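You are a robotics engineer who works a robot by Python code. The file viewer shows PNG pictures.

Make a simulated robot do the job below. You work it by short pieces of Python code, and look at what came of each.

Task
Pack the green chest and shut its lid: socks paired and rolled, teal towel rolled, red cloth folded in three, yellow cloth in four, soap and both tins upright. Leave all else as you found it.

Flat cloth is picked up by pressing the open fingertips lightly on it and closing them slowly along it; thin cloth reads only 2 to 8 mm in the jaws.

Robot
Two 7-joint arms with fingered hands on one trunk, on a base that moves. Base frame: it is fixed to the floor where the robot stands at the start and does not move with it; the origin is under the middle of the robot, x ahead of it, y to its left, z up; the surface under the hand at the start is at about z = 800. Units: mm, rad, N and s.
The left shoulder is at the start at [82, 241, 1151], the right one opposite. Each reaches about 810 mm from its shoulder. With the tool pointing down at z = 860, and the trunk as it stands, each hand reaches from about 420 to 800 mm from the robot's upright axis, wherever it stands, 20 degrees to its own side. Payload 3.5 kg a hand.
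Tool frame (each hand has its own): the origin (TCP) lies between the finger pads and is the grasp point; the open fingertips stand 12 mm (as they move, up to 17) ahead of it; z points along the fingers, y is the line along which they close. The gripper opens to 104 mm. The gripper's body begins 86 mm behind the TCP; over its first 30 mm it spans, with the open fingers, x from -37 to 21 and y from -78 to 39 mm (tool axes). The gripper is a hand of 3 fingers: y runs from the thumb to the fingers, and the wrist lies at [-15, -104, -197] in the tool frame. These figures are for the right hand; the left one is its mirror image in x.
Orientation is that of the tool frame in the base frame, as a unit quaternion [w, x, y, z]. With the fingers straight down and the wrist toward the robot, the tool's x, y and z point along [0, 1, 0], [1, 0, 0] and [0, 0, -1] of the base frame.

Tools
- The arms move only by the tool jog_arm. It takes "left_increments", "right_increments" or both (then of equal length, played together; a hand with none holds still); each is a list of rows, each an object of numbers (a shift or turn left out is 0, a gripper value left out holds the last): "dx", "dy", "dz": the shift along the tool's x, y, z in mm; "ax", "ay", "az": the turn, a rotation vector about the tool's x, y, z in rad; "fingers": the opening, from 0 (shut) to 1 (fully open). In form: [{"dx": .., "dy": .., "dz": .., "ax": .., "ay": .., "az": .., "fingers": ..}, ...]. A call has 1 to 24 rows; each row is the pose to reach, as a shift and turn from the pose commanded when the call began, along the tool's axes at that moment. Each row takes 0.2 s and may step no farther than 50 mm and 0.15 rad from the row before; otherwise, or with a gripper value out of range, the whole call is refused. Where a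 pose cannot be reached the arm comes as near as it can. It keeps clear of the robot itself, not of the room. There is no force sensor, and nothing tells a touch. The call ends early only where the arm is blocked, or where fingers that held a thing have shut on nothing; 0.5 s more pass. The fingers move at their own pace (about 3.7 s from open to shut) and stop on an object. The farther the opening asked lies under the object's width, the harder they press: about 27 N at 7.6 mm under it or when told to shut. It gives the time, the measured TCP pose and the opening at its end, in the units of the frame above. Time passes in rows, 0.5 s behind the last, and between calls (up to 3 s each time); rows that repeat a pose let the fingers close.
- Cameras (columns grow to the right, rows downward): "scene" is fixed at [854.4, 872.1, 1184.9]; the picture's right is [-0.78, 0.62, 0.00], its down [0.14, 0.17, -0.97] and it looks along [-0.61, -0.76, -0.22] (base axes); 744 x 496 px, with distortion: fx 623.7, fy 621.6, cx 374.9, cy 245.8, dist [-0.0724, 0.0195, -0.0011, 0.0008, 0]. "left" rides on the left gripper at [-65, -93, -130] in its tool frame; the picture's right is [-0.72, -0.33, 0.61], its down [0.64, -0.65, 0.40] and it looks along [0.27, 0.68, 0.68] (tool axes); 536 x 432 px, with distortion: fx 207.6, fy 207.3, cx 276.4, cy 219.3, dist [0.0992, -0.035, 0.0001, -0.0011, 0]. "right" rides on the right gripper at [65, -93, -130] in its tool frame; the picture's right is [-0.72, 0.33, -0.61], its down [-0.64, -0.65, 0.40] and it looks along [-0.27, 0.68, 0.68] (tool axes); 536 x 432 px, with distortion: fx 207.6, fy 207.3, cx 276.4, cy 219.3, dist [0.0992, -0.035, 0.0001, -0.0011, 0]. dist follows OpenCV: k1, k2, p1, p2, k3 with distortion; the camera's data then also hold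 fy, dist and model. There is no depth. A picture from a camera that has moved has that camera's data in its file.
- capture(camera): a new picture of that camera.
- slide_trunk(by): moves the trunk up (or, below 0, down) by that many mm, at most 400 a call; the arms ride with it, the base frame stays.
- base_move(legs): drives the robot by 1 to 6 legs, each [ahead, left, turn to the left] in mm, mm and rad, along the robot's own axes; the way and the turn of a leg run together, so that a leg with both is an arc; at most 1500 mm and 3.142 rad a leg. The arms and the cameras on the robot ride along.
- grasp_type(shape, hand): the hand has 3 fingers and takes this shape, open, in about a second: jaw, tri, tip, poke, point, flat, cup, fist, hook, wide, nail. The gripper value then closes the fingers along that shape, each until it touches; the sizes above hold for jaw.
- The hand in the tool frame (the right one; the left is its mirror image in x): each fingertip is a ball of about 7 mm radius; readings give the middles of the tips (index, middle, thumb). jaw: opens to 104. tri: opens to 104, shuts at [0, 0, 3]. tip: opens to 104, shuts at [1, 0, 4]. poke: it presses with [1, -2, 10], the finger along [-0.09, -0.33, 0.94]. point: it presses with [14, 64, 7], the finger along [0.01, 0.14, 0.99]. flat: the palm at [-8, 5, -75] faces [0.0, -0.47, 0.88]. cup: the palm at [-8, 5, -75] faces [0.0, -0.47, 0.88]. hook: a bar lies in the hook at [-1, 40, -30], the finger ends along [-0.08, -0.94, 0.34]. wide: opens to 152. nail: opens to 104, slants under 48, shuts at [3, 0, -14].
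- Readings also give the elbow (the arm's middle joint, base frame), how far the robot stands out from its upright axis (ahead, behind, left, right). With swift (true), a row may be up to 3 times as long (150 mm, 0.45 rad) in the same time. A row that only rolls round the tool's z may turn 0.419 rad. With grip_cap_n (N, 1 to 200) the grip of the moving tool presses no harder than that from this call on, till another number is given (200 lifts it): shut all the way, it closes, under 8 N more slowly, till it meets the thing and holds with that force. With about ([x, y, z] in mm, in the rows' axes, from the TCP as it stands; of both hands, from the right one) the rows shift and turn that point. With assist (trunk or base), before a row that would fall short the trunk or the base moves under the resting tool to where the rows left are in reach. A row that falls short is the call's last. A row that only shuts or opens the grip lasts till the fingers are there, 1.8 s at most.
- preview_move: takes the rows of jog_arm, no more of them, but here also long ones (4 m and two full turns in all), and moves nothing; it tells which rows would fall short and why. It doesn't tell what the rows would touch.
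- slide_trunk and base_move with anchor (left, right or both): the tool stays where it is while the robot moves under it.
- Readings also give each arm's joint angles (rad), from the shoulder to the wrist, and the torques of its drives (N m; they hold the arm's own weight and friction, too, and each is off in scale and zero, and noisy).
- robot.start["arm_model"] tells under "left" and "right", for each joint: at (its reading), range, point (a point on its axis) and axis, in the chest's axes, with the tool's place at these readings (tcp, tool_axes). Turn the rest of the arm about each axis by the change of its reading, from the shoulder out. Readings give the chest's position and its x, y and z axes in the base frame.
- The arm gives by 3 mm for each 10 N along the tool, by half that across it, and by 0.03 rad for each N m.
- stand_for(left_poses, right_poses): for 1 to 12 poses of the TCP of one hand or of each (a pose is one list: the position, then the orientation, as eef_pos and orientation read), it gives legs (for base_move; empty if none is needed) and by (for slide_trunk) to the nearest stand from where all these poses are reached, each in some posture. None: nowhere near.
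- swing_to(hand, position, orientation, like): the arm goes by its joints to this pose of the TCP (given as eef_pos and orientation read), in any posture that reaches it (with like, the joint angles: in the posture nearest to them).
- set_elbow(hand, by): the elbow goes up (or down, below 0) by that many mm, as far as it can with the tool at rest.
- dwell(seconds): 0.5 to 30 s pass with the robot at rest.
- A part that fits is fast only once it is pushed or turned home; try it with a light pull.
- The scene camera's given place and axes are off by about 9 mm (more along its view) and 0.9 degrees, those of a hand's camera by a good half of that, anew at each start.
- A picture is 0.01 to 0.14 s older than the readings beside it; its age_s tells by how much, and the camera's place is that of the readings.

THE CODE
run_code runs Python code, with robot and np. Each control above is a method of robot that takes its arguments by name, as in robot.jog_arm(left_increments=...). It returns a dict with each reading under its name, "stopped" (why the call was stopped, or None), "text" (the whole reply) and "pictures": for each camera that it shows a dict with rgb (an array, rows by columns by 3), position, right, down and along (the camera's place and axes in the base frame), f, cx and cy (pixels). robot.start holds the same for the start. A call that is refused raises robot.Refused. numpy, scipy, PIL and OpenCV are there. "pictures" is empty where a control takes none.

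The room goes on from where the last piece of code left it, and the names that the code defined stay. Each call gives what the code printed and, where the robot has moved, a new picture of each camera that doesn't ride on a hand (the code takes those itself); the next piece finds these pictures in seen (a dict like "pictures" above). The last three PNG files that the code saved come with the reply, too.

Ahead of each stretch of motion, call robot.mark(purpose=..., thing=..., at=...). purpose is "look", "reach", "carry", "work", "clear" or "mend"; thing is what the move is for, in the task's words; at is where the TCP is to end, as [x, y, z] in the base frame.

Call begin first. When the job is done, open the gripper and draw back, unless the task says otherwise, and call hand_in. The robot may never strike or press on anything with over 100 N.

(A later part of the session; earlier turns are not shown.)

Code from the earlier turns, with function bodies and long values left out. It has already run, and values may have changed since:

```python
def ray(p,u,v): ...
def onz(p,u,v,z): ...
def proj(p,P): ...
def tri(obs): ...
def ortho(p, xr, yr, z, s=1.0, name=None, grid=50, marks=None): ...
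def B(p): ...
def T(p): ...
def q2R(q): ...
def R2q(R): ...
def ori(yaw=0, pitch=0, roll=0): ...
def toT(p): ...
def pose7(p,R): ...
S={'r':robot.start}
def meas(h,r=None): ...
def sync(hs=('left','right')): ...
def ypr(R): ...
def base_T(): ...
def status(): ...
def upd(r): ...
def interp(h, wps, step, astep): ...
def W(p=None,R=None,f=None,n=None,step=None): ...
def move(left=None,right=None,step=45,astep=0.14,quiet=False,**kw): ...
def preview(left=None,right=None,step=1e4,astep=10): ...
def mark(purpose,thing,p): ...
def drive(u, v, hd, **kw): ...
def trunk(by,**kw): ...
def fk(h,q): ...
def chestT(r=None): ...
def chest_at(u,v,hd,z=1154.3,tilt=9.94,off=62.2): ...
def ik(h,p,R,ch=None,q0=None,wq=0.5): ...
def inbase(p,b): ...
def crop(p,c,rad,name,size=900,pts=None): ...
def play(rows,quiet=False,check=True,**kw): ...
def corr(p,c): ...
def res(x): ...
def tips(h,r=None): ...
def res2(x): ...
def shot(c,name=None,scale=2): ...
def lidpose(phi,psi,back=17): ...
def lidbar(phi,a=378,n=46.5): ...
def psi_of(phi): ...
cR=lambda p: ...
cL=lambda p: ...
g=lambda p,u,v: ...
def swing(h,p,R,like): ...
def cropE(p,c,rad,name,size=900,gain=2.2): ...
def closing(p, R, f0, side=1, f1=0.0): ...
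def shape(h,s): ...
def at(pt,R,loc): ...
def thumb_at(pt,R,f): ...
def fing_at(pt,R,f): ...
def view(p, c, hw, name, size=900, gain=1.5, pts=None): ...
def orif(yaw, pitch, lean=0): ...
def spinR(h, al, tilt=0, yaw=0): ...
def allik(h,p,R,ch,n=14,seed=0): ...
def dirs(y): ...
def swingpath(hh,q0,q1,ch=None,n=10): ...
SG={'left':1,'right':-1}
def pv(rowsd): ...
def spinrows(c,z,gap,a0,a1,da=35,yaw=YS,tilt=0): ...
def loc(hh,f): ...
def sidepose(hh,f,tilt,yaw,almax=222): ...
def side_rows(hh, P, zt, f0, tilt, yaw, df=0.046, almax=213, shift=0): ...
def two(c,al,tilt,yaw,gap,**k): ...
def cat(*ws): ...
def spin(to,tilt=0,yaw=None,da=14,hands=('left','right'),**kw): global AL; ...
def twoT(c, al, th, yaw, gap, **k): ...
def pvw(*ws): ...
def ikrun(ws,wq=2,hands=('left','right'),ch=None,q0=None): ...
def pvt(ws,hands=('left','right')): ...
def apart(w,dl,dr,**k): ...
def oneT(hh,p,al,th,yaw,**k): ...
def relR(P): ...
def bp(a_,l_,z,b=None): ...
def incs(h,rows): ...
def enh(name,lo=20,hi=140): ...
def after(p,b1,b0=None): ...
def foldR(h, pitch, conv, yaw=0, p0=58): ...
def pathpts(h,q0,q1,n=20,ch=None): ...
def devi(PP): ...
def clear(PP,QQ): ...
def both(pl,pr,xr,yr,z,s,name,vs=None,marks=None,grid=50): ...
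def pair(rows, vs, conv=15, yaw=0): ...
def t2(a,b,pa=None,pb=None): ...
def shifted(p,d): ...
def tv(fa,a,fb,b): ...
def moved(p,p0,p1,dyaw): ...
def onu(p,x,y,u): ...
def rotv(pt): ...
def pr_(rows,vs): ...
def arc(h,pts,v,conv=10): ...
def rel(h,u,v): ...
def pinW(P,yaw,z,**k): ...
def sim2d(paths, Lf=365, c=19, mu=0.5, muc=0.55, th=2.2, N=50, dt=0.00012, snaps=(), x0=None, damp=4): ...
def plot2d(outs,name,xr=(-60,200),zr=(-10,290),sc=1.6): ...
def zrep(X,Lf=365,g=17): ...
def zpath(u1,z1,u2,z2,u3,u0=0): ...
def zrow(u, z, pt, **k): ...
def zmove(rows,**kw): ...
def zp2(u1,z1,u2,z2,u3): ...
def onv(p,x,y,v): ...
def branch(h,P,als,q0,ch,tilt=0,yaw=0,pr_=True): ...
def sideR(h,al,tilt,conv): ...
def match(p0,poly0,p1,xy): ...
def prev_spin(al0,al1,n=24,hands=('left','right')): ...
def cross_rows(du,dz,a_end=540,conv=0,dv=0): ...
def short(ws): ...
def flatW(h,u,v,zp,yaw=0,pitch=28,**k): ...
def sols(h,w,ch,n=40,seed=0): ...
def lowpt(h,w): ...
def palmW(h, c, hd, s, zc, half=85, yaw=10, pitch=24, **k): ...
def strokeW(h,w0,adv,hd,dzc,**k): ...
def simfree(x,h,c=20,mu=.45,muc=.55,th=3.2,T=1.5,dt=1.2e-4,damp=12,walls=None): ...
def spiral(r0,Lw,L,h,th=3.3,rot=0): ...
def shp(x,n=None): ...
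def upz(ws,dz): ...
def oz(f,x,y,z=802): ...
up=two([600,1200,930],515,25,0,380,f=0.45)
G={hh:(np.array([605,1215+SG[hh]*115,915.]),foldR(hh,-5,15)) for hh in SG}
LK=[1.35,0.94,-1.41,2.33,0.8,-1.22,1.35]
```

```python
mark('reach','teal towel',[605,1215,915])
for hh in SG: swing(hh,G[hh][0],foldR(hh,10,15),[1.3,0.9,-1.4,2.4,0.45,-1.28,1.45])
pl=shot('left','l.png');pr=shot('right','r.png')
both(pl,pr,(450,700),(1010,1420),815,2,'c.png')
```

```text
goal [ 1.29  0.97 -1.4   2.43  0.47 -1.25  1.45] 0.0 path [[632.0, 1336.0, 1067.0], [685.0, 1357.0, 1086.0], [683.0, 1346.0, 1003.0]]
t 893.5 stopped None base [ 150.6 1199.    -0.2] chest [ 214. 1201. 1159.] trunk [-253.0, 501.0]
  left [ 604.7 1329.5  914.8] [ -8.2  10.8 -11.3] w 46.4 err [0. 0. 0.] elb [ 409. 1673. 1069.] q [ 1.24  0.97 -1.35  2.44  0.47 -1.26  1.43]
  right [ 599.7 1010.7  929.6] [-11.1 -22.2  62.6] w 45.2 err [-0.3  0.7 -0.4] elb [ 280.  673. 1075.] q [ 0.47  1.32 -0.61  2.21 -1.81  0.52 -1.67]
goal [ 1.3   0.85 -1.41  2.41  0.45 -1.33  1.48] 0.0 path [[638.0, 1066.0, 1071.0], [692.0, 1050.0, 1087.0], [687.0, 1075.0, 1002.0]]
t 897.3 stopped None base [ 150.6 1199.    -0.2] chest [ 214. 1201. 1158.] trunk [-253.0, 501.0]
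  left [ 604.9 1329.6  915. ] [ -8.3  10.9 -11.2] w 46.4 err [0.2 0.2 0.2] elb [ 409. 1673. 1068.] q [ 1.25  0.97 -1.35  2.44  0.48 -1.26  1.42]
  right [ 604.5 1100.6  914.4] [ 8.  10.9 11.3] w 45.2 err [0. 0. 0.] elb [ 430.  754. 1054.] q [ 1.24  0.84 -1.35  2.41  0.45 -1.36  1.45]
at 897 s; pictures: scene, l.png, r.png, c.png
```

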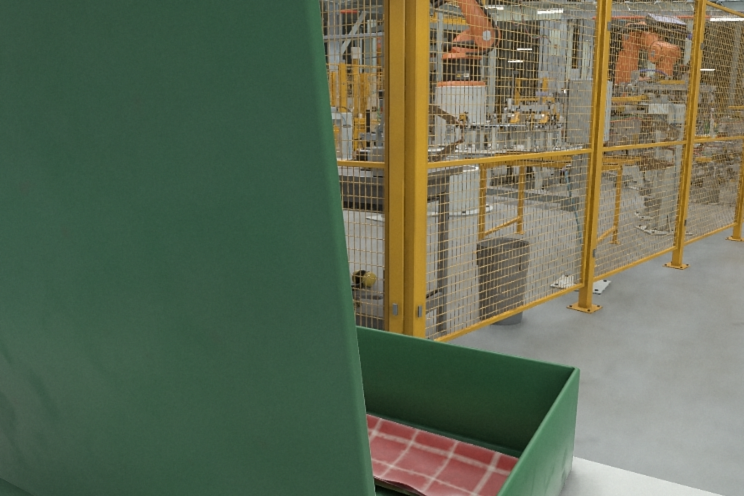

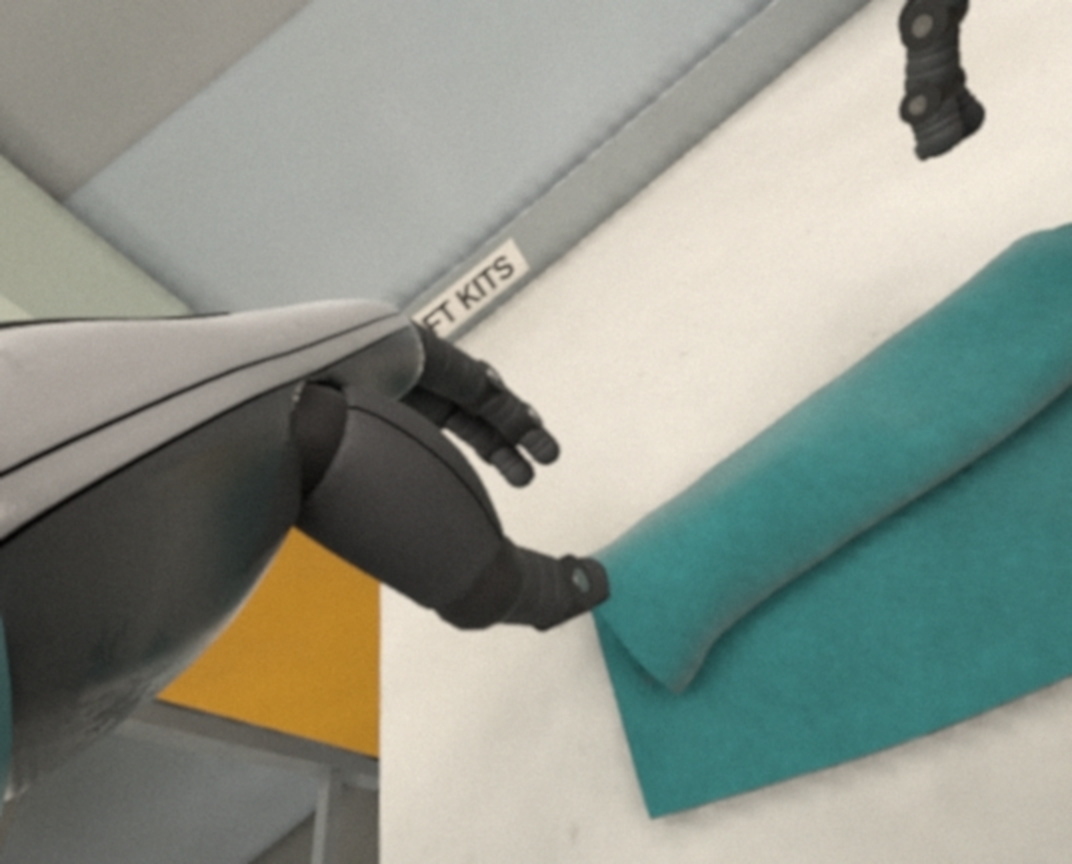

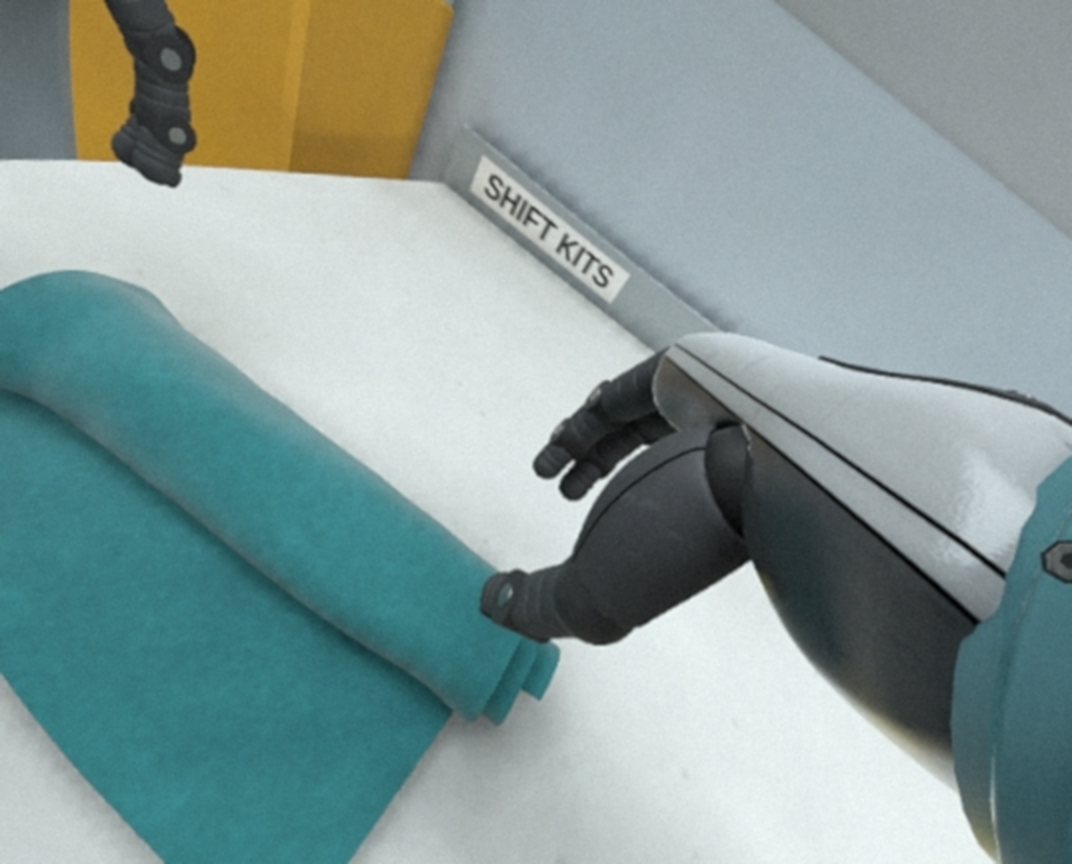

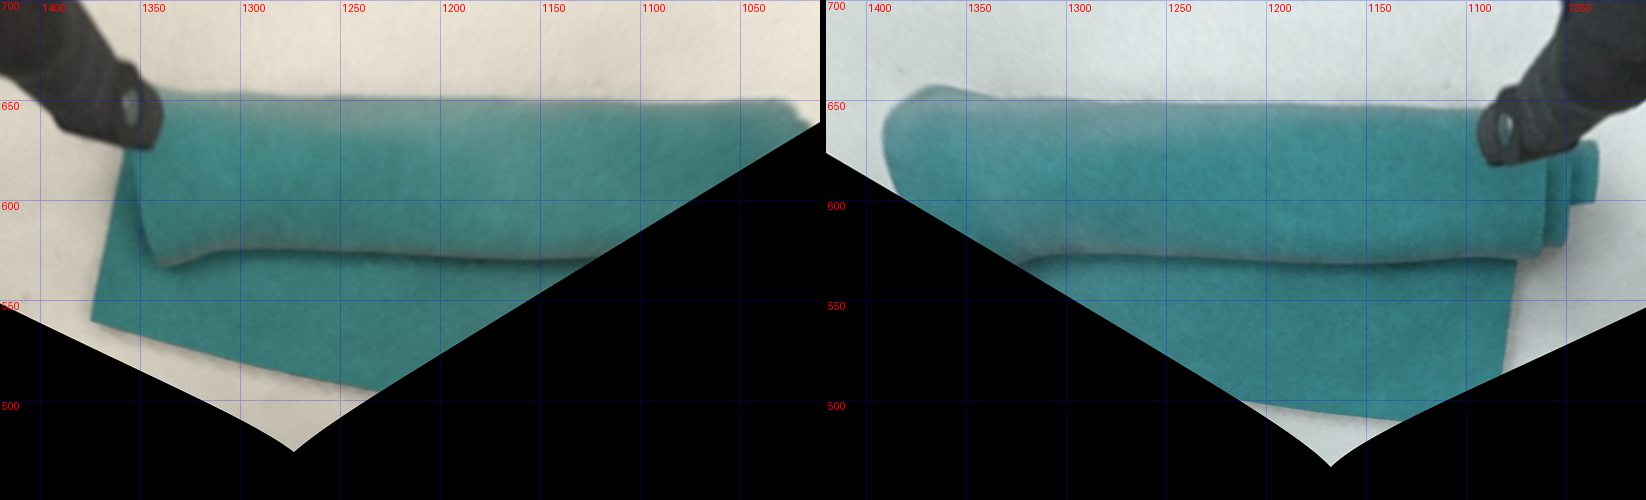

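```python
def scoop(hh,v,pt,u0,u1,zt,f0,f1,conv=15,yaw=0,df=0.046):
    # the lower fingertip slides from u0 to u1 at height zt while the hand shuts from f0 to f1
    R=foldR(hh,pt,conv,yaw);n=int(np.ceil((f0-f1)/df));out=[]
    for i in range(n+1):
        f=f0+(f1-f0)*i/n;i_,m_,t_=loc(hh,f);a,b=R@i_,R@m_
        fu=(a[0]+b[0])/2;fz=min(a[2],b[2])
        out.append(W(np.array([u0+(u1-u0)*i/n-fu,v,zt-fz]),R,f=f,n=1))
    return out
VS={'left':1295,'right':1125}
SC={hh:scoop(hh,VS[hh],-50,657,621,808.5,0.6,0.14) for hh in SG}
for hh in SG:
    for w in (SC[hh][0],SC[hh][5],SC[hh][-1]): print(hh,w['p'].round(),round(w['f'],2),[(w['p']+w['R']@x).round().tolist() for x in loc(hh,w['f'])])
flip=[(600,845,-30),(575,860,-5),(548,858,20),(527,845,40),(511,830,52)]
ws=[{hh:SC[hh][0] for hh in SG},{hh:SC[hh][-1] for hh in SG}]+[{hh:W([u,VS[hh],z],foldR(hh,pt,15)) for hh in SG} for u,z,pt in flip]+[{hh:W([470,VS[hh],842],foldR(hh,50,15)) for hh in SG}]
print(short(ws));ikrun(ws)
```

```text
left [ 635. 1295.  842.] 0.6 [[658.0, 1283.0, 813.0], [656.0, 1300.0, 808.0], [608.0, 1300.0, 870.0]]
left [ 625. 1295.  833.] 0.37 [[640.0, 1285.0, 813.0], [638.0, 1301.0, 808.0], [605.0, 1298.0, 852.0]]
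left [ 615. 1295.  824.] 0.14 [[622.0, 1286.0, 813.0], [620.0, 1303.0, 808.0], [603.0, 1296.0, 834.0]]
right [ 635. 1125.  842.] 0.6 [[658.0, 1137.0, 813.0], [656.0, 1120.0, 808.0], [608.0, 1120.0, 870.0]]
right [ 625. 1125.  833.] 0.37 [[640.0, 1135.0, 813.0], [638.0, 1119.0, 808.0], [605.0, 1122.0, 852.0]]
right [ 615. 1125.  824.] 0.14 [[622.0, 1134.0, 813.0], [620.0, 1117.0, 808.0], [603.0, 1124.0, 834.0]]
{'left': 'ok', 'right': " row 8 (row 8: the arm would meet the robot's body; short by"}
left [ 1.23  0.4  -1.09  1.27  1.39 -1.65  0.82] 0.1 elb [ 492. 1536. 1026.] wr [ 716. 1367. 1038.] cam [ 679. 1274. 1008.]
left [ 1.17  0.44 -1.1   1.37  1.37 -1.61  0.86] 0.0 elb [ 481. 1547. 1013.] wr [ 695. 1367. 1020.] cam [ 658. 1274.  990.]
left [ 1.1   0.62 -1.07  1.86  1.12 -1.5   1.07] 0.0 elb [ 452. 1595. 1010.] wr [ 609. 1367. 1056.] cam [ 584. 1274. 1015.]
left [ 0.95  0.75 -1.1   2.31  0.6  -1.44  1.27] 0.0 elb [ 412. 1628.  995.] wr [ 493. 1367. 1055.] cam [ 489. 1274. 1008.]
left [ 0.68  0.8  -1.27  2.49 -0.21 -1.36  1.37] 7.6 elb [ 354. 1639.  958.] wr [ 396. 1365.  995.] cam [ 407. 1274.  955.]
left [ 0.49  0.83 -1.48  2.42 -0.95 -1.27  1.55] 0.0 elb [ 307. 1645.  942.] wr [ 331. 1367.  925.] cam [ 361. 1274.  888.]
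left [ 0.42  0.81 -1.59  2.24 -1.35 -1.29  1.73] 0.0 elb [ 292. 1639.  932.] wr [ 303. 1367.  868.] cam [ 340. 1274.  838.]
left [ 0.34  0.82 -1.64  2.34 -1.41 -1.35  1.66] 0.0 elb [ 272. 1643.  932.] wr [ 263. 1367.  887.] cam [ 299. 1274.  856.]
right [ 1.22  0.34 -1.05  1.24  1.34 -1.67  0.83] 0.1 elb [ 493.  884. 1021.] wr [ 716. 1053. 1038.] cam [ 679. 1146. 1008.]
right [ 1.16  0.38 -1.06  1.34  1.32 -1.64  0.87] 0.0 elb [ 482.  873. 1007.] wr [ 695. 1053. 1020.] cam [ 658. 1146.  990.]
right [ 1.08  0.54 -1.04  1.83  1.07 -1.54  1.08] 0.0 elb [ 455.  826. 1000.] wr [ 609. 1053. 1057.] cam [ 584. 1146. 1015.]
right [ 0.94  0.67 -1.1   2.28  0.57 -1.49  1.27] 0.0 elb [417. 794. 982.] wr [ 493. 1053. 1055.] cam [ 489. 1146. 1008.]
right [ 0.71  0.73 -1.31  2.49 -0.22 -1.43  1.36] 0.4 elb [363. 779. 950.] wr [ 392. 1053. 1000.] cam [ 407. 1146.  955.]
right [ 0.54  0.76 -1.54  2.39 -0.93 -1.32  1.53] 0.0 elb [319. 773. 933.] wr [ 331. 1053.  925.] cam [ 361. 1146.  888.]
right [ 0.48  0.74 -1.65  2.22 -1.32 -1.34  1.7 ] 0.0 elb [303. 779. 923.] wr [ 303. 1053.  868.] cam [ 340. 1146.  838.]
right [ 0.4   0.75 -1.7   2.32 -1.38 -1.4   1.62] 0.0 elb [284. 776. 920.] wr [ 263. 1053.  887.] cam [ 299. 1146.  856.]
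at 897 s; pictures: scene
```

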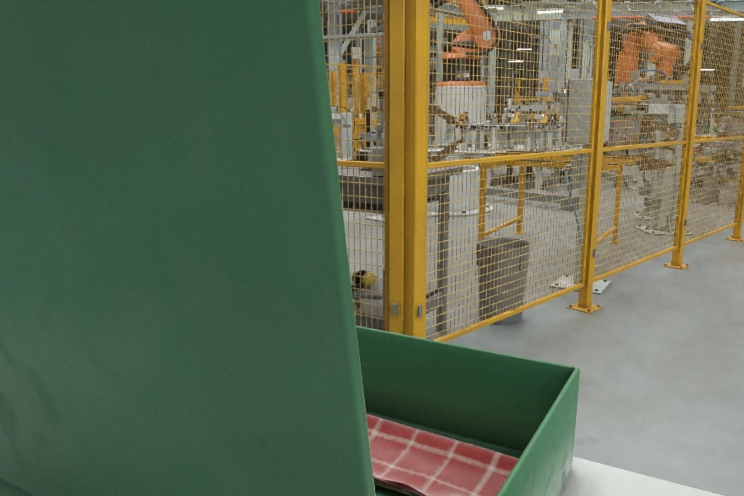

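```python
flip=[(630,848,-30),(625,862,-5),(600,860,20),(575,847,40),(556,830,52)]
ws=[{hh:SC[hh][0] for hh in SG},{hh:SC[hh][-1] for hh in SG}]+[{hh:W([u,VS[hh],z],foldR(hh,pt,15)) for hh in SG} for u,z,pt in flip]+[{hh:W([512,VS[hh],846],foldR(hh,50,15)) for hh in SG}]
print(short(ws))
mark('reach','teal towel',[615,1210,824])
a_={hh:[W([635,VS[hh],885],foldR(hh,-35,15),f=0.6),W(SC[hh][0]['p']+[3,0,14],SC[hh][0]['R']),W(SC[hh][0]['p'],SC[hh][0]['R'],n=2)] for hh in SG}
move(**a_,grip_cap_n=12)
pl=shot('left','l.png');pr=shot('right','r.png')
```

```text
{'left': 'ok', 'right': 'ok'}
t 899.5 stopped None base [ 150.6 1199.    -0.2] chest [ 213. 1201. 1159.] trunk [-253.0, 501.0]
  left [ 635.8 1294.6  842.9] [-12.1 -48.7 -21.9] w 60.8 err [ 0.6 -0.4  0.6] elb [ 501. 1543. 1056.] q [ 1.36  0.44 -1.31  1.26  1.56 -1.52  0.82]
  right [ 635.2 1125.3  842.8] [ 12.3 -48.8  22.1] w 62.0 err [-0.   0.3  0.5] elb [ 503.  873. 1050.] q [ 1.34  0.38 -1.28  1.23  1.52 -1.54  0.84]
at 900 s; pictures: scene, l.png, r.png
```

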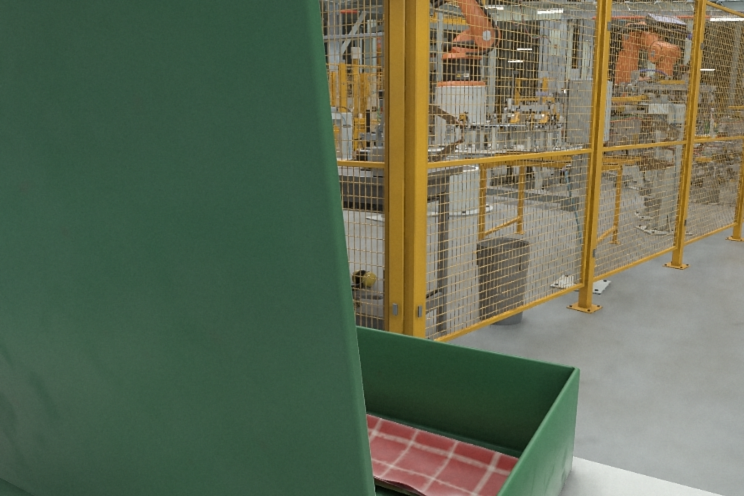

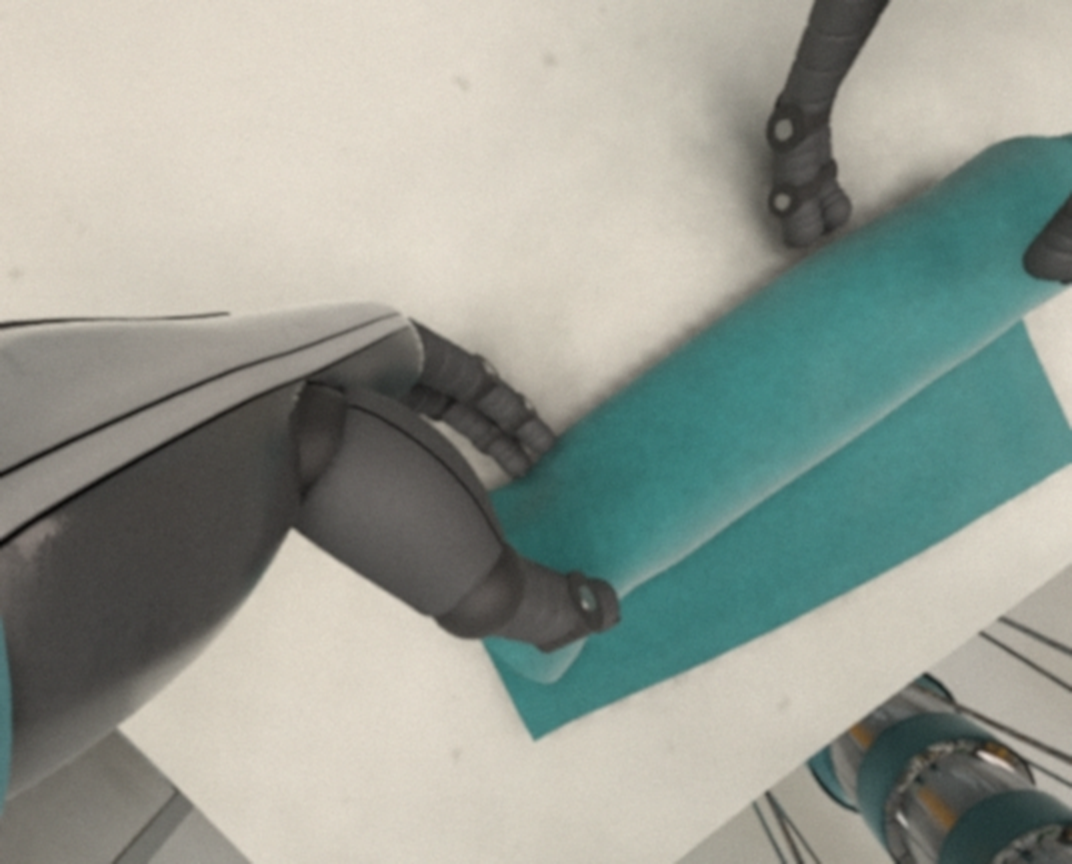

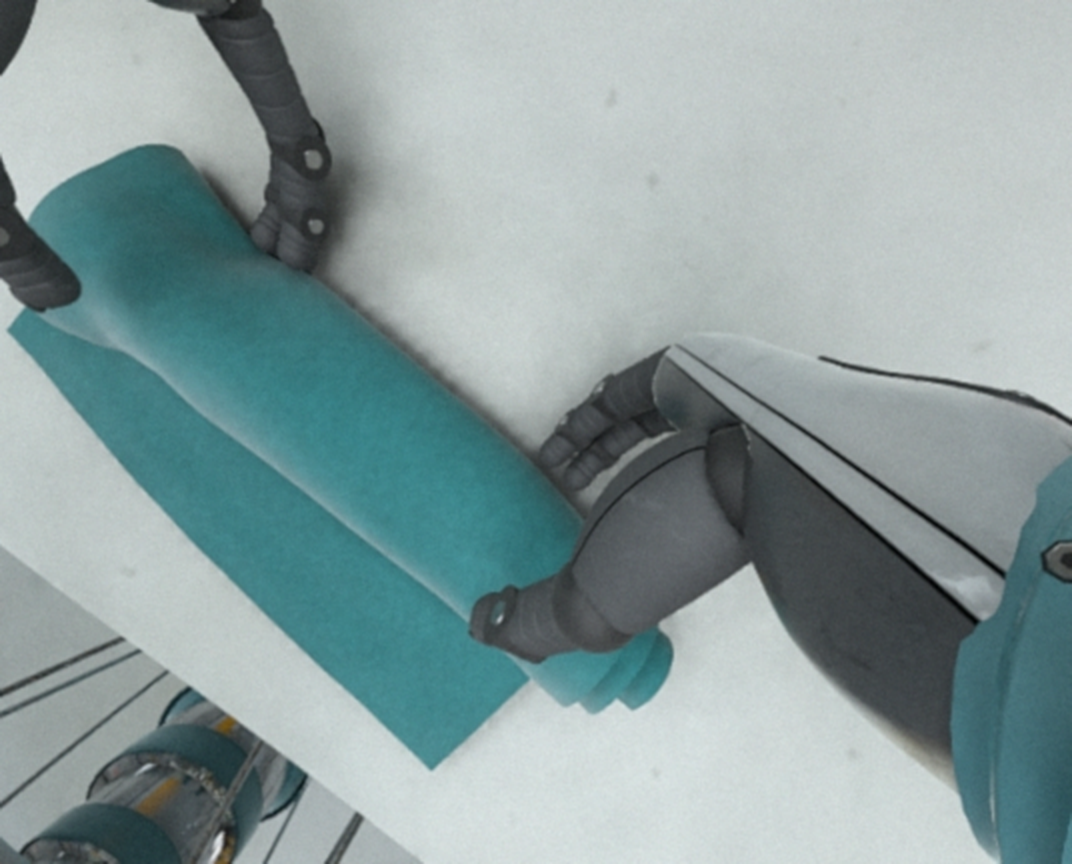

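```python
def scoop2(hh,v,keys,zt=808.5,conv=15,yaw=0,df=0.046):
    # keys: (f,pitch,u of the lower fingertips)
    out=[]
    for (f0,p0,u0),(f1,p1,u1) in zip(keys[:-1],keys[1:]):
        n=max(1,int(np.ceil(abs(f0-f1)/df)))
        for i in range(1,n+1):
            t=i/n;f=f0+(f1-f0)*t;R=foldR(hh,p0+(p1-p0)*t,conv,yaw);i_,m_,t_=loc(hh,f);a,b=R@i_,R@m_
            out.append(W(np.array([u0+(u1-u0)*t-(a[0]+b[0])/2,v,zt-min(a[2],b[2])]),R,f=f,n=1))
    return out
a_={}
for hh,du in (('left',2),('right',-2)):
    r_=scoop2(hh,VS[hh],[(0.6,-50,657),(0.42,-39,652+du),(0.15,-42,624+du)])
    r_+=[W(r_[-1]['p'],r_[-1]['R'],f=0.0,n=4)];a_[hh]=r_;print(r_[-1]['p'].round())
move(**a_,grip_cap_n=10)
pl=shot('left','l.png');pr=shot('right','r.png')
```

```text
[ 618. 1295.  824.]
[ 614. 1125.  824.]
t 902.8 stopped None base [ 150.6 1199.    -0.2] chest [ 213. 1201. 1159.] trunk [-253.0, 501.0]
  left [ 618.5 1294.5  825.1] [-10.3 -40.3 -19.7] w 16.0 err [ 0.8 -0.5  1.3] elb [ 484. 1576. 1049.] q [ 1.31  0.56 -1.35  1.52  1.43 -1.38  0.95]
  right [ 614.6 1124.7  825. ] [ 10.3 -40.8  19.2] w 17.6 err [ 0.9 -0.3  1.2] elb [ 485.  842. 1038.] q [ 1.28  0.49 -1.3   1.51  1.38 -1.42  0.97]
at 903 s; pictures: scene, l.png, r.png
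```

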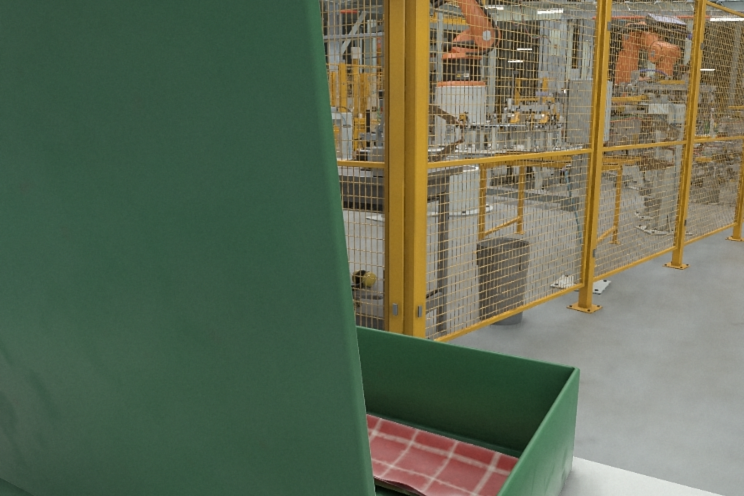

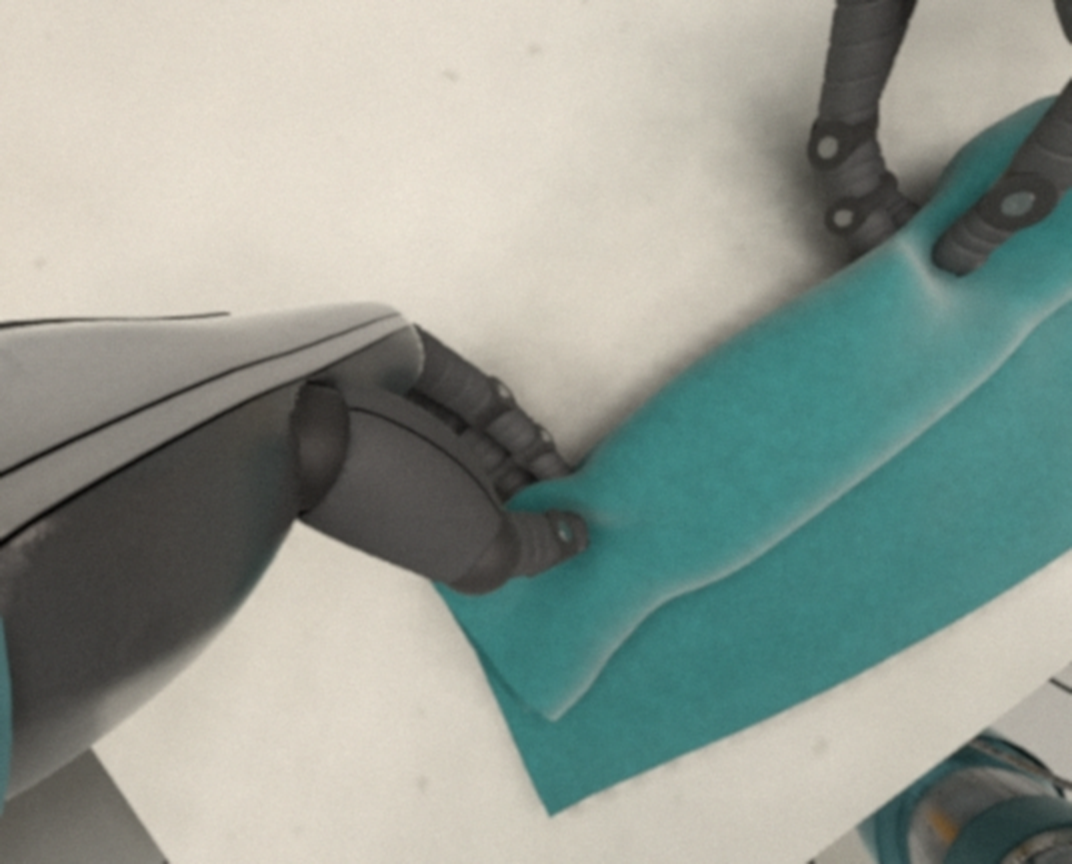

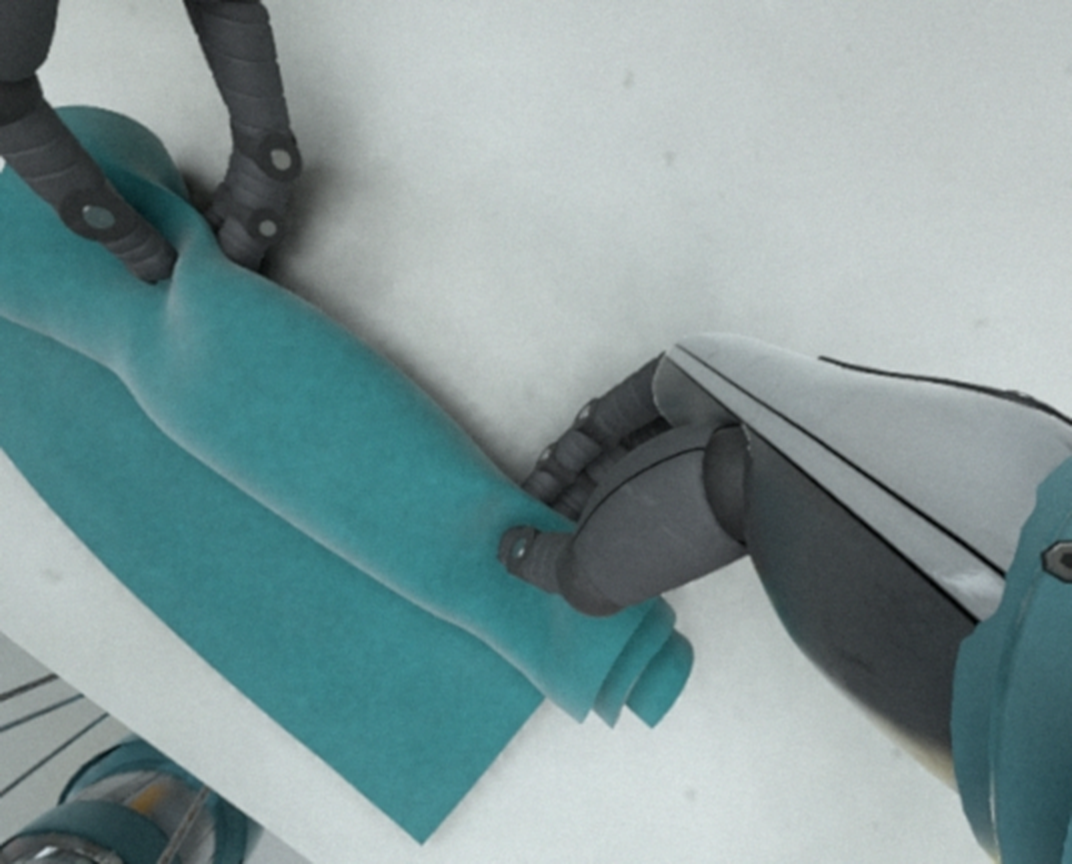

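```python
mark('work','teal towel',[556,1210,830])
move(**pair([(626,846,-26,dict(n=3)),(624,862,-3,dict(n=3))],VS),grip_cap_n=10)
pl=shot('left','l.png');pr=shot('right','r.png')
```

```text
t 905.2 stopped None base [ 150.6 1199.    -0.2] chest [ 213. 1201. 1159.] trunk [-253.0, 501.0]
  left [ 624.4 1295.6  861.7] [ -7.7  -2.4 -13. ] w 12.5 err [ 0.4  0.6 -0.3] elb [ 447. 1632. 1055.] q [ 1.28  0.78 -1.41  2.15  0.68 -1.22  1.37]
  right [ 625.2 1124.2  863. ] [ 7.9 -2.1 13. ] w 14.4 err [ 1.2 -0.8  1. ] elb [ 453.  786. 1043.] q [ 1.25  0.71 -1.37  2.12  0.66 -1.27  1.36]
at 905 s; pictures: scene, l.png, r.png
```

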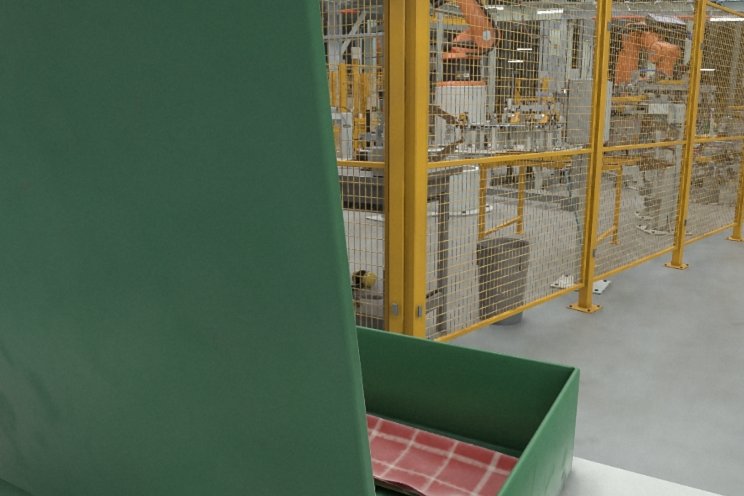

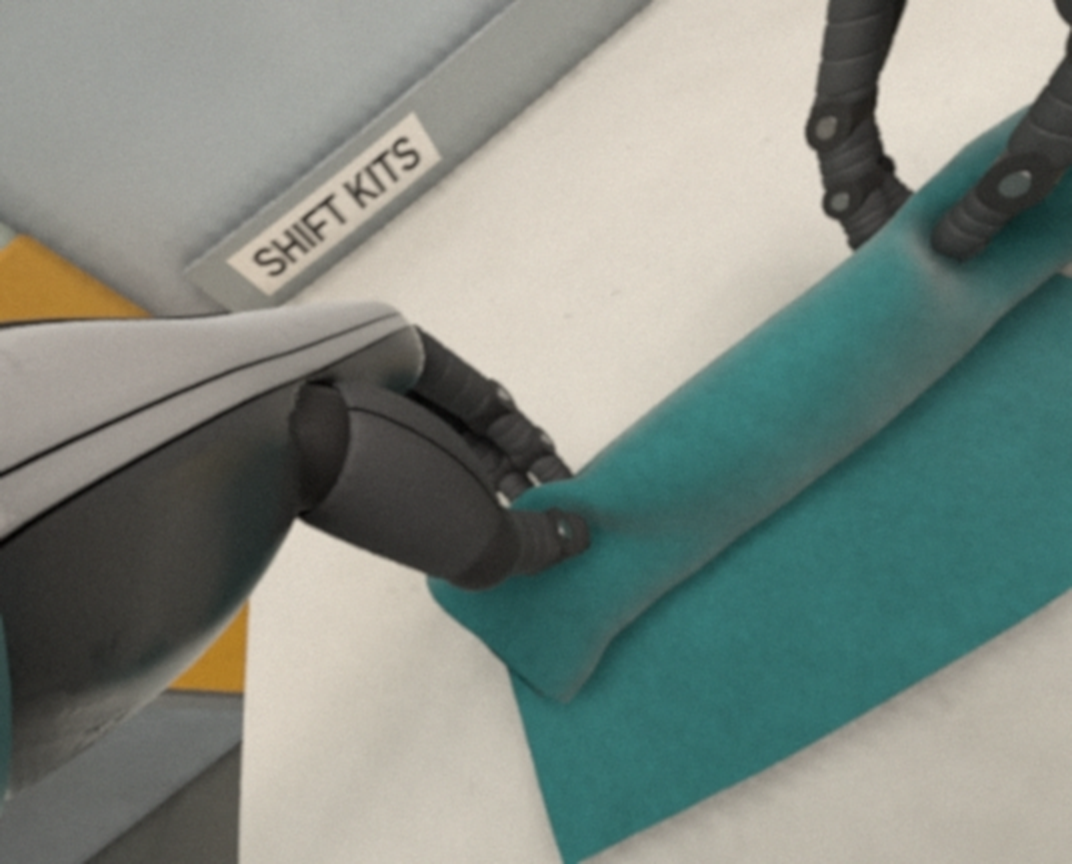

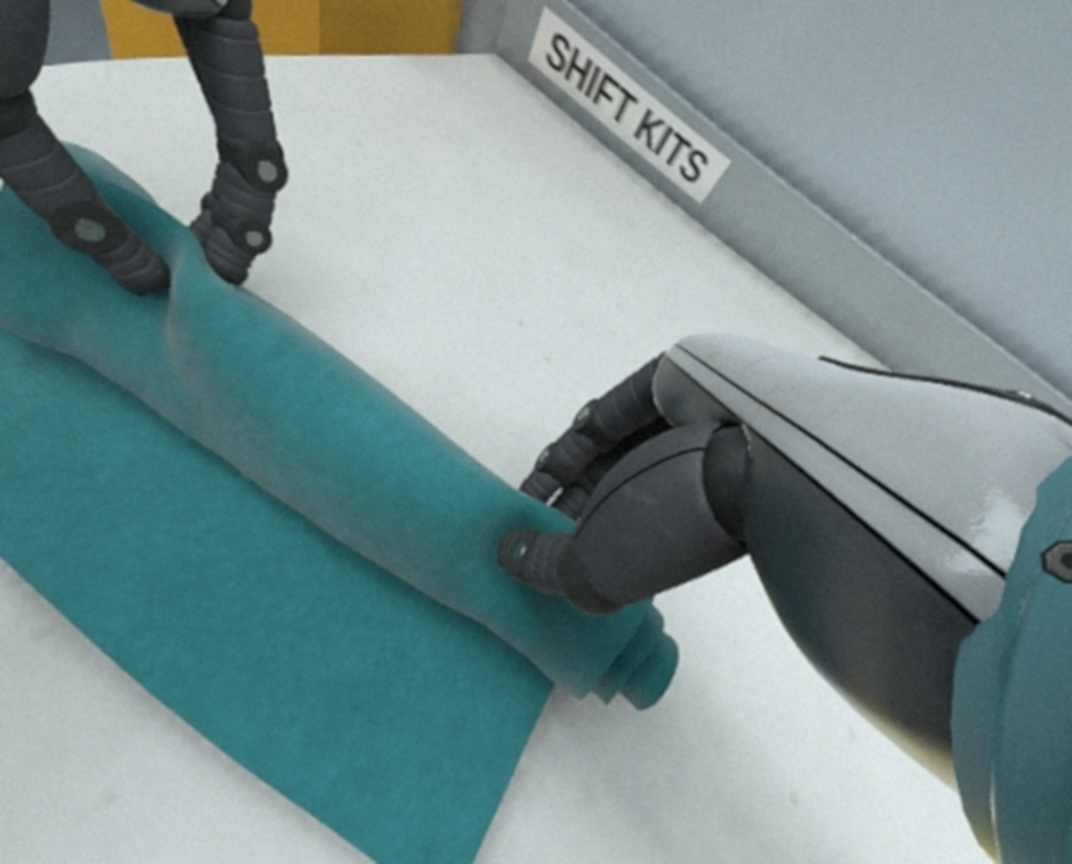

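```python
both(pl,pr,(450,700),(1010,1420),805,2,'c.png')
for ue,re in ((545,505),(535,500)):
    ws=[{hh:W([u,VS[hh],z],foldR(hh,pt,15)) for hh in SG} for u,z,pt in [(600,864,18),(572,853,38),(ue,831,53),(re,848,50)]];print(short(ws))
```

```text
{'left': 'ok', 'right': 'ok'}
{'left': 'ok', 'right': 'ok'}
at 905 s; pictures: scene, c.png
```

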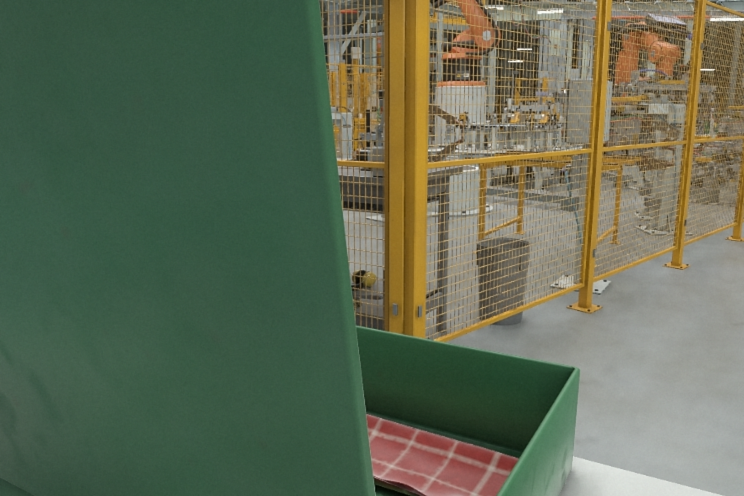

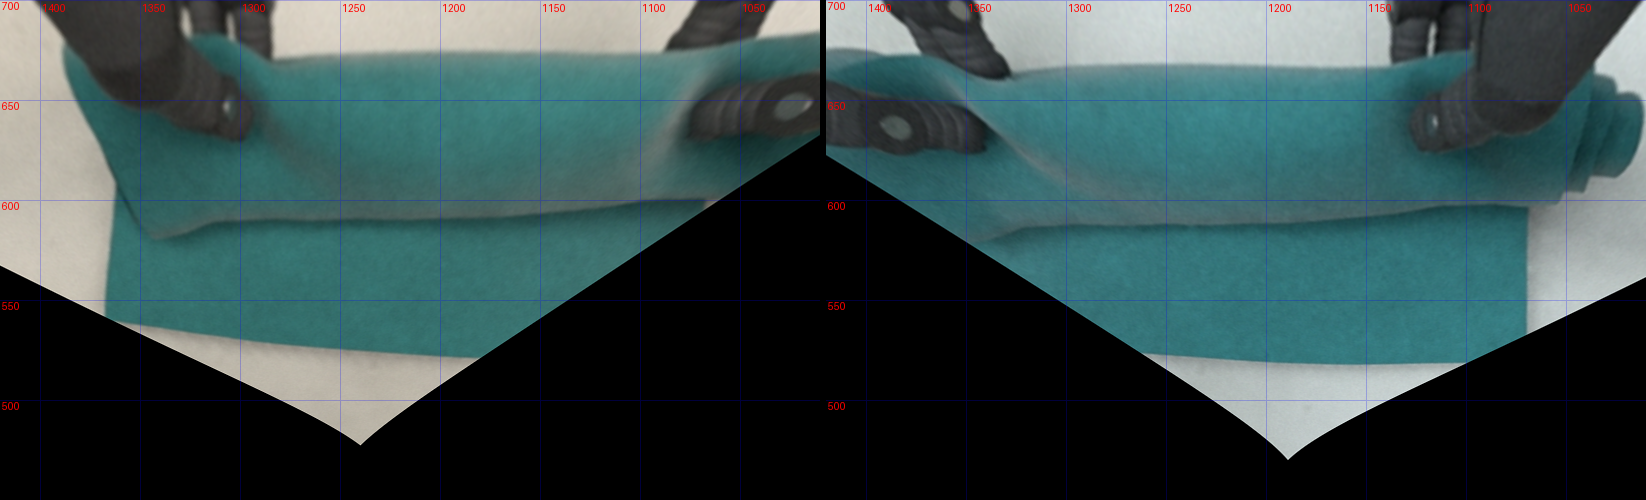

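```python
move(**pair([(600,863,18,dict(n=3)),(570,851,38,dict(n=3)),(540,830,53,dict(n=3))],VS),grip_cap_n=10)
pl=shot('left','l.png');pr=shot('right','r.png')
```

```text
t 907.5 stopped None base [ 150.6 1199.    -0.2] chest [ 214. 1201. 1159.] trunk [-253.0, 501.0]
  left [ 540.4 1295.1  830.6] [-13.   53.2  -2.2] w 9.0 err [0.4 0.1 0.6] elb [ 345. 1634.  948.] q [ 0.68  0.78 -1.78  2.2  -1.24 -1.4   1.8 ]
  right [ 539.8 1124.3  830.9] [13.1 53.1  2.3] w 13.7 err [-0.2 -0.7  0.9] elb [353. 784. 941.] q [ 0.71  0.72 -1.81  2.18 -1.22 -1.44  1.78]
at 908 s; pictures: scene, l.png, r.png
```

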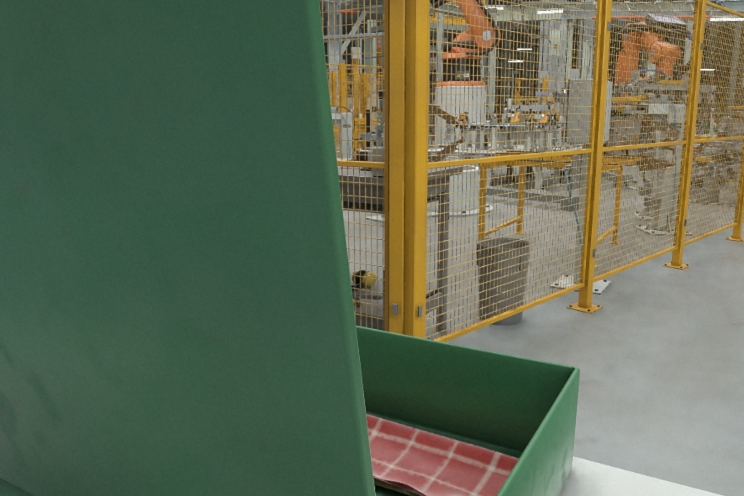

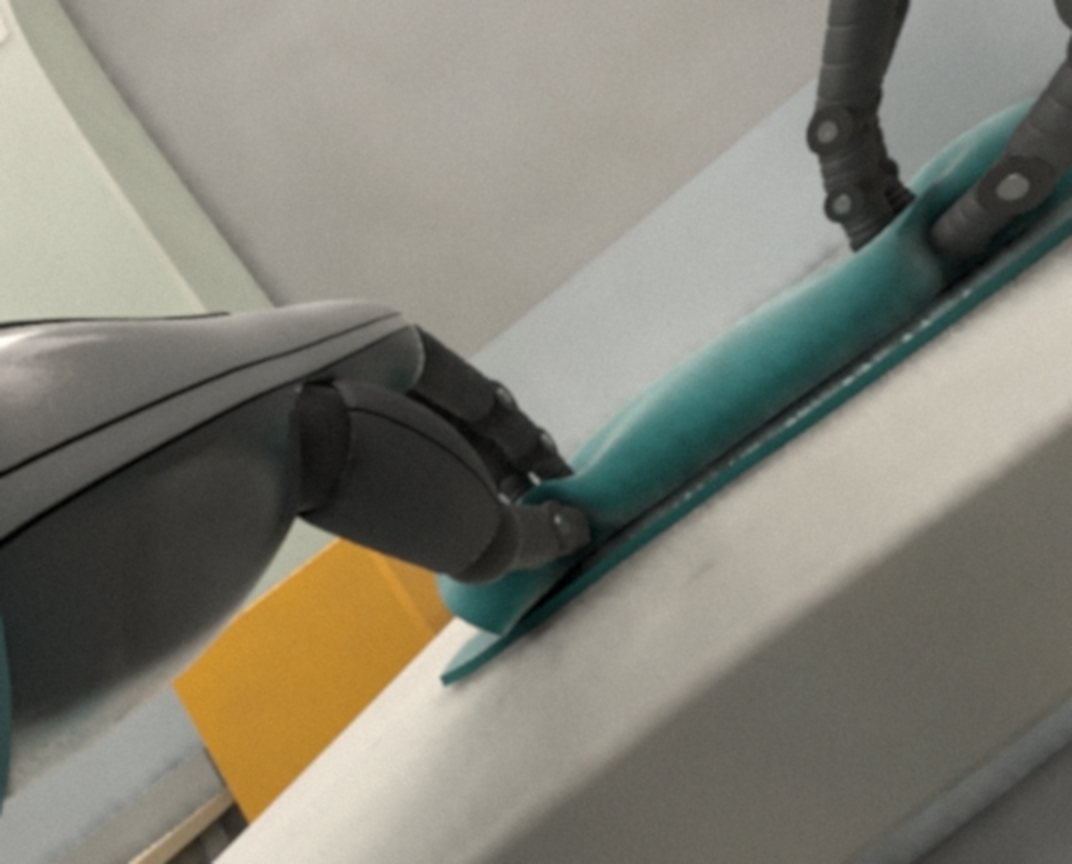

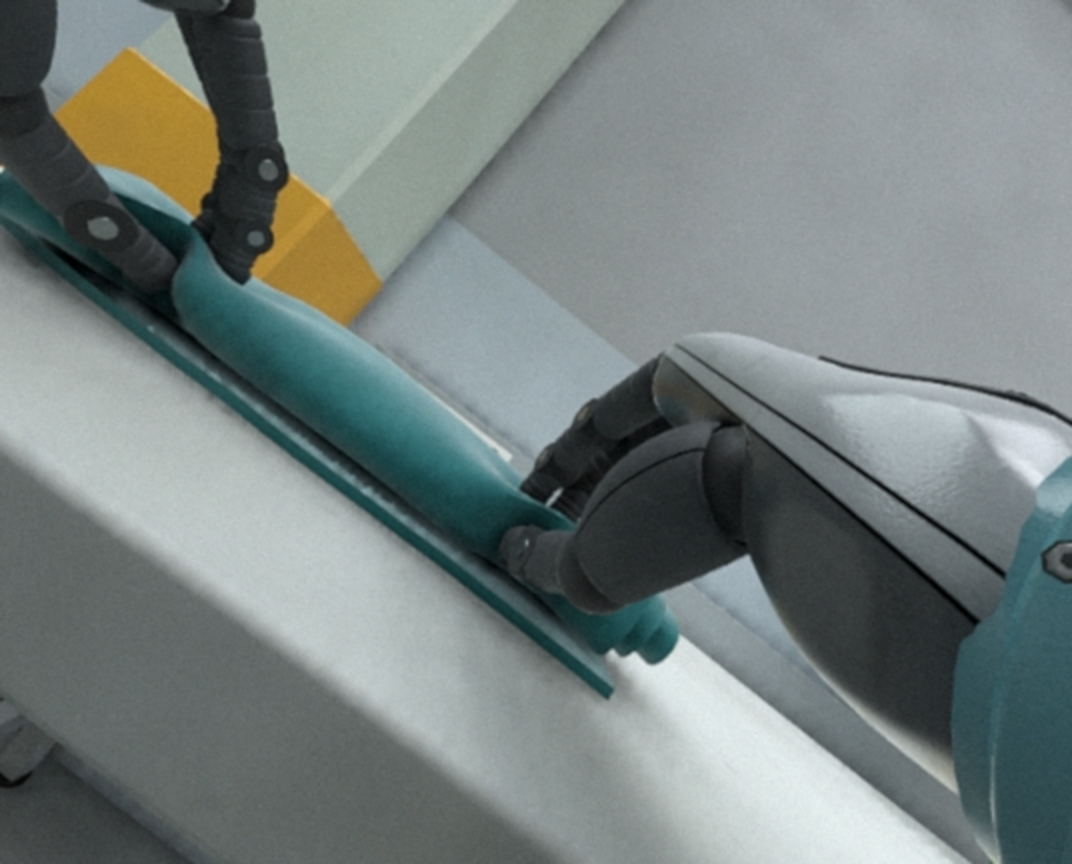

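```python
mark('clear','teal towel',[565,1210,900])
rows=[(538,833,53,dict(f=0.22,n=2)),(532,838,52,dict(f=0.36,n=2)),(508,846,50,dict(f=0.45,n=2)),(520,880,40,dict(f=0.55)),(575,905,5,dict(f=0.6))]
ws=[{hh:W([u,VS[hh],z],foldR(hh,pt,15)) for hh in SG} for u,z,pt,_ in rows];print(short(ws));ikrun(ws,hands=('left',))
```

```text
{'left': ' row 4, 5 (row 4: joint 4 at its end (1 is at the shoulder);', 'right': " row 4, 5 (row 4: the arm would meet the robot's body; short"}
left [ 0.68  0.78 -1.79  2.21 -1.25 -1.41  1.8 ] 0.0 elb [ 344. 1634.  949.] wr [ 329. 1367.  867.] cam [ 367. 1274.  838.]
left [ 0.68  0.79 -1.79  2.25 -1.23 -1.41  1.77] 0.0 elb [ 342. 1636.  950.] wr [ 324. 1367.  876.] cam [ 361. 1274.  846.]
left [ 0.64  0.8  -1.81  2.33 -1.24 -1.45  1.71] 0.0 elb [ 333. 1639.  948.] wr [ 301. 1367.  891.] cam [ 337. 1274.  860.]
left [ 0.74  0.82 -1.74  2.49 -0.93 -1.47  1.59] 10.3 elb [ 354. 1642.  961.] wr [ 324. 1364.  947.] cam [ 354. 1274.  923.]
left [ 1.15  0.81 -1.28  2.46  0.5  -1.45  1.44] 0.1 elb [ 429. 1641. 1036.] wr [ 461. 1367. 1083.] cam [ 464. 1274. 1035.]
at 908 s; pictures: scene
```

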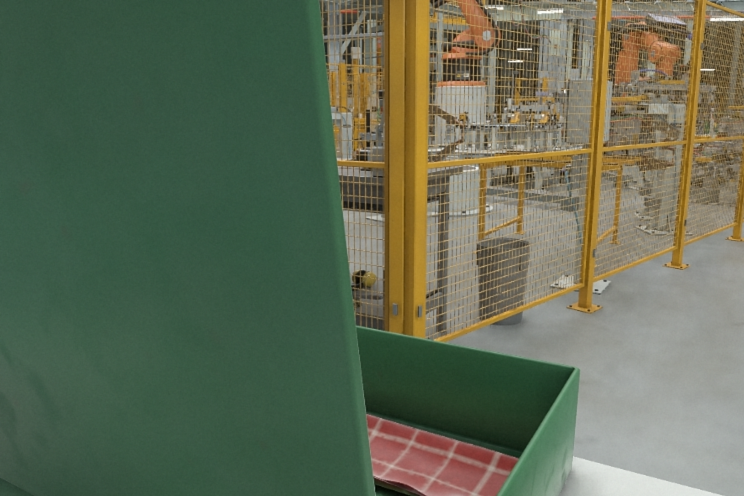

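```python
rows=[(538,833,53,dict(f=0.22,n=2)),(532,838,52,dict(f=0.36,n=2)),(510,846,51,dict(f=0.45,n=2)),(535,884,52,dict(f=0.55)),(592,895,28,dict(f=0.6)),(595,895,-15,dict(f=0.6))]
ws=[{hh:W([u,VS[hh],z],foldR(hh,pt,15)) for hh in SG} for u,z,pt,_ in rows];print(short(ws))
mark('clear','teal towel',[595,1210,895])
move(**pair(rows,VS),grip_cap_n=10)
pl=shot('left','l.png');pr=shot('right','r.png')
both(pl,pr,(450,700),(1010,1420),818,2,'c.png')
```

```text
{'left': 'ok', 'right': 'ok'}
t 911.5 stopped None base [ 150.6 1199.    -0.2] chest [ 213. 1201. 1159.] trunk [-253.0, 501.0]
  left [ 595.4 1294.8  895.6] [ -7.9 -14.  -14.9] w 60.1 err [ 0.4 -0.2  0.6] elb [ 454. 1627. 1062.] q [ 1.3   0.75 -1.26  2.14  1.   -1.39  1.3 ]
  right [ 595.5 1125.   896. ] [  8.1 -14.   14.8] w 60.8 err [ 0.5 -0.   1. ] elb [ 461.  792. 1052.] q [ 1.28  0.68 -1.23  2.12  0.98 -1.44  1.31]
at 911 s; pictures: scene, l.png, r.png, c.png
```

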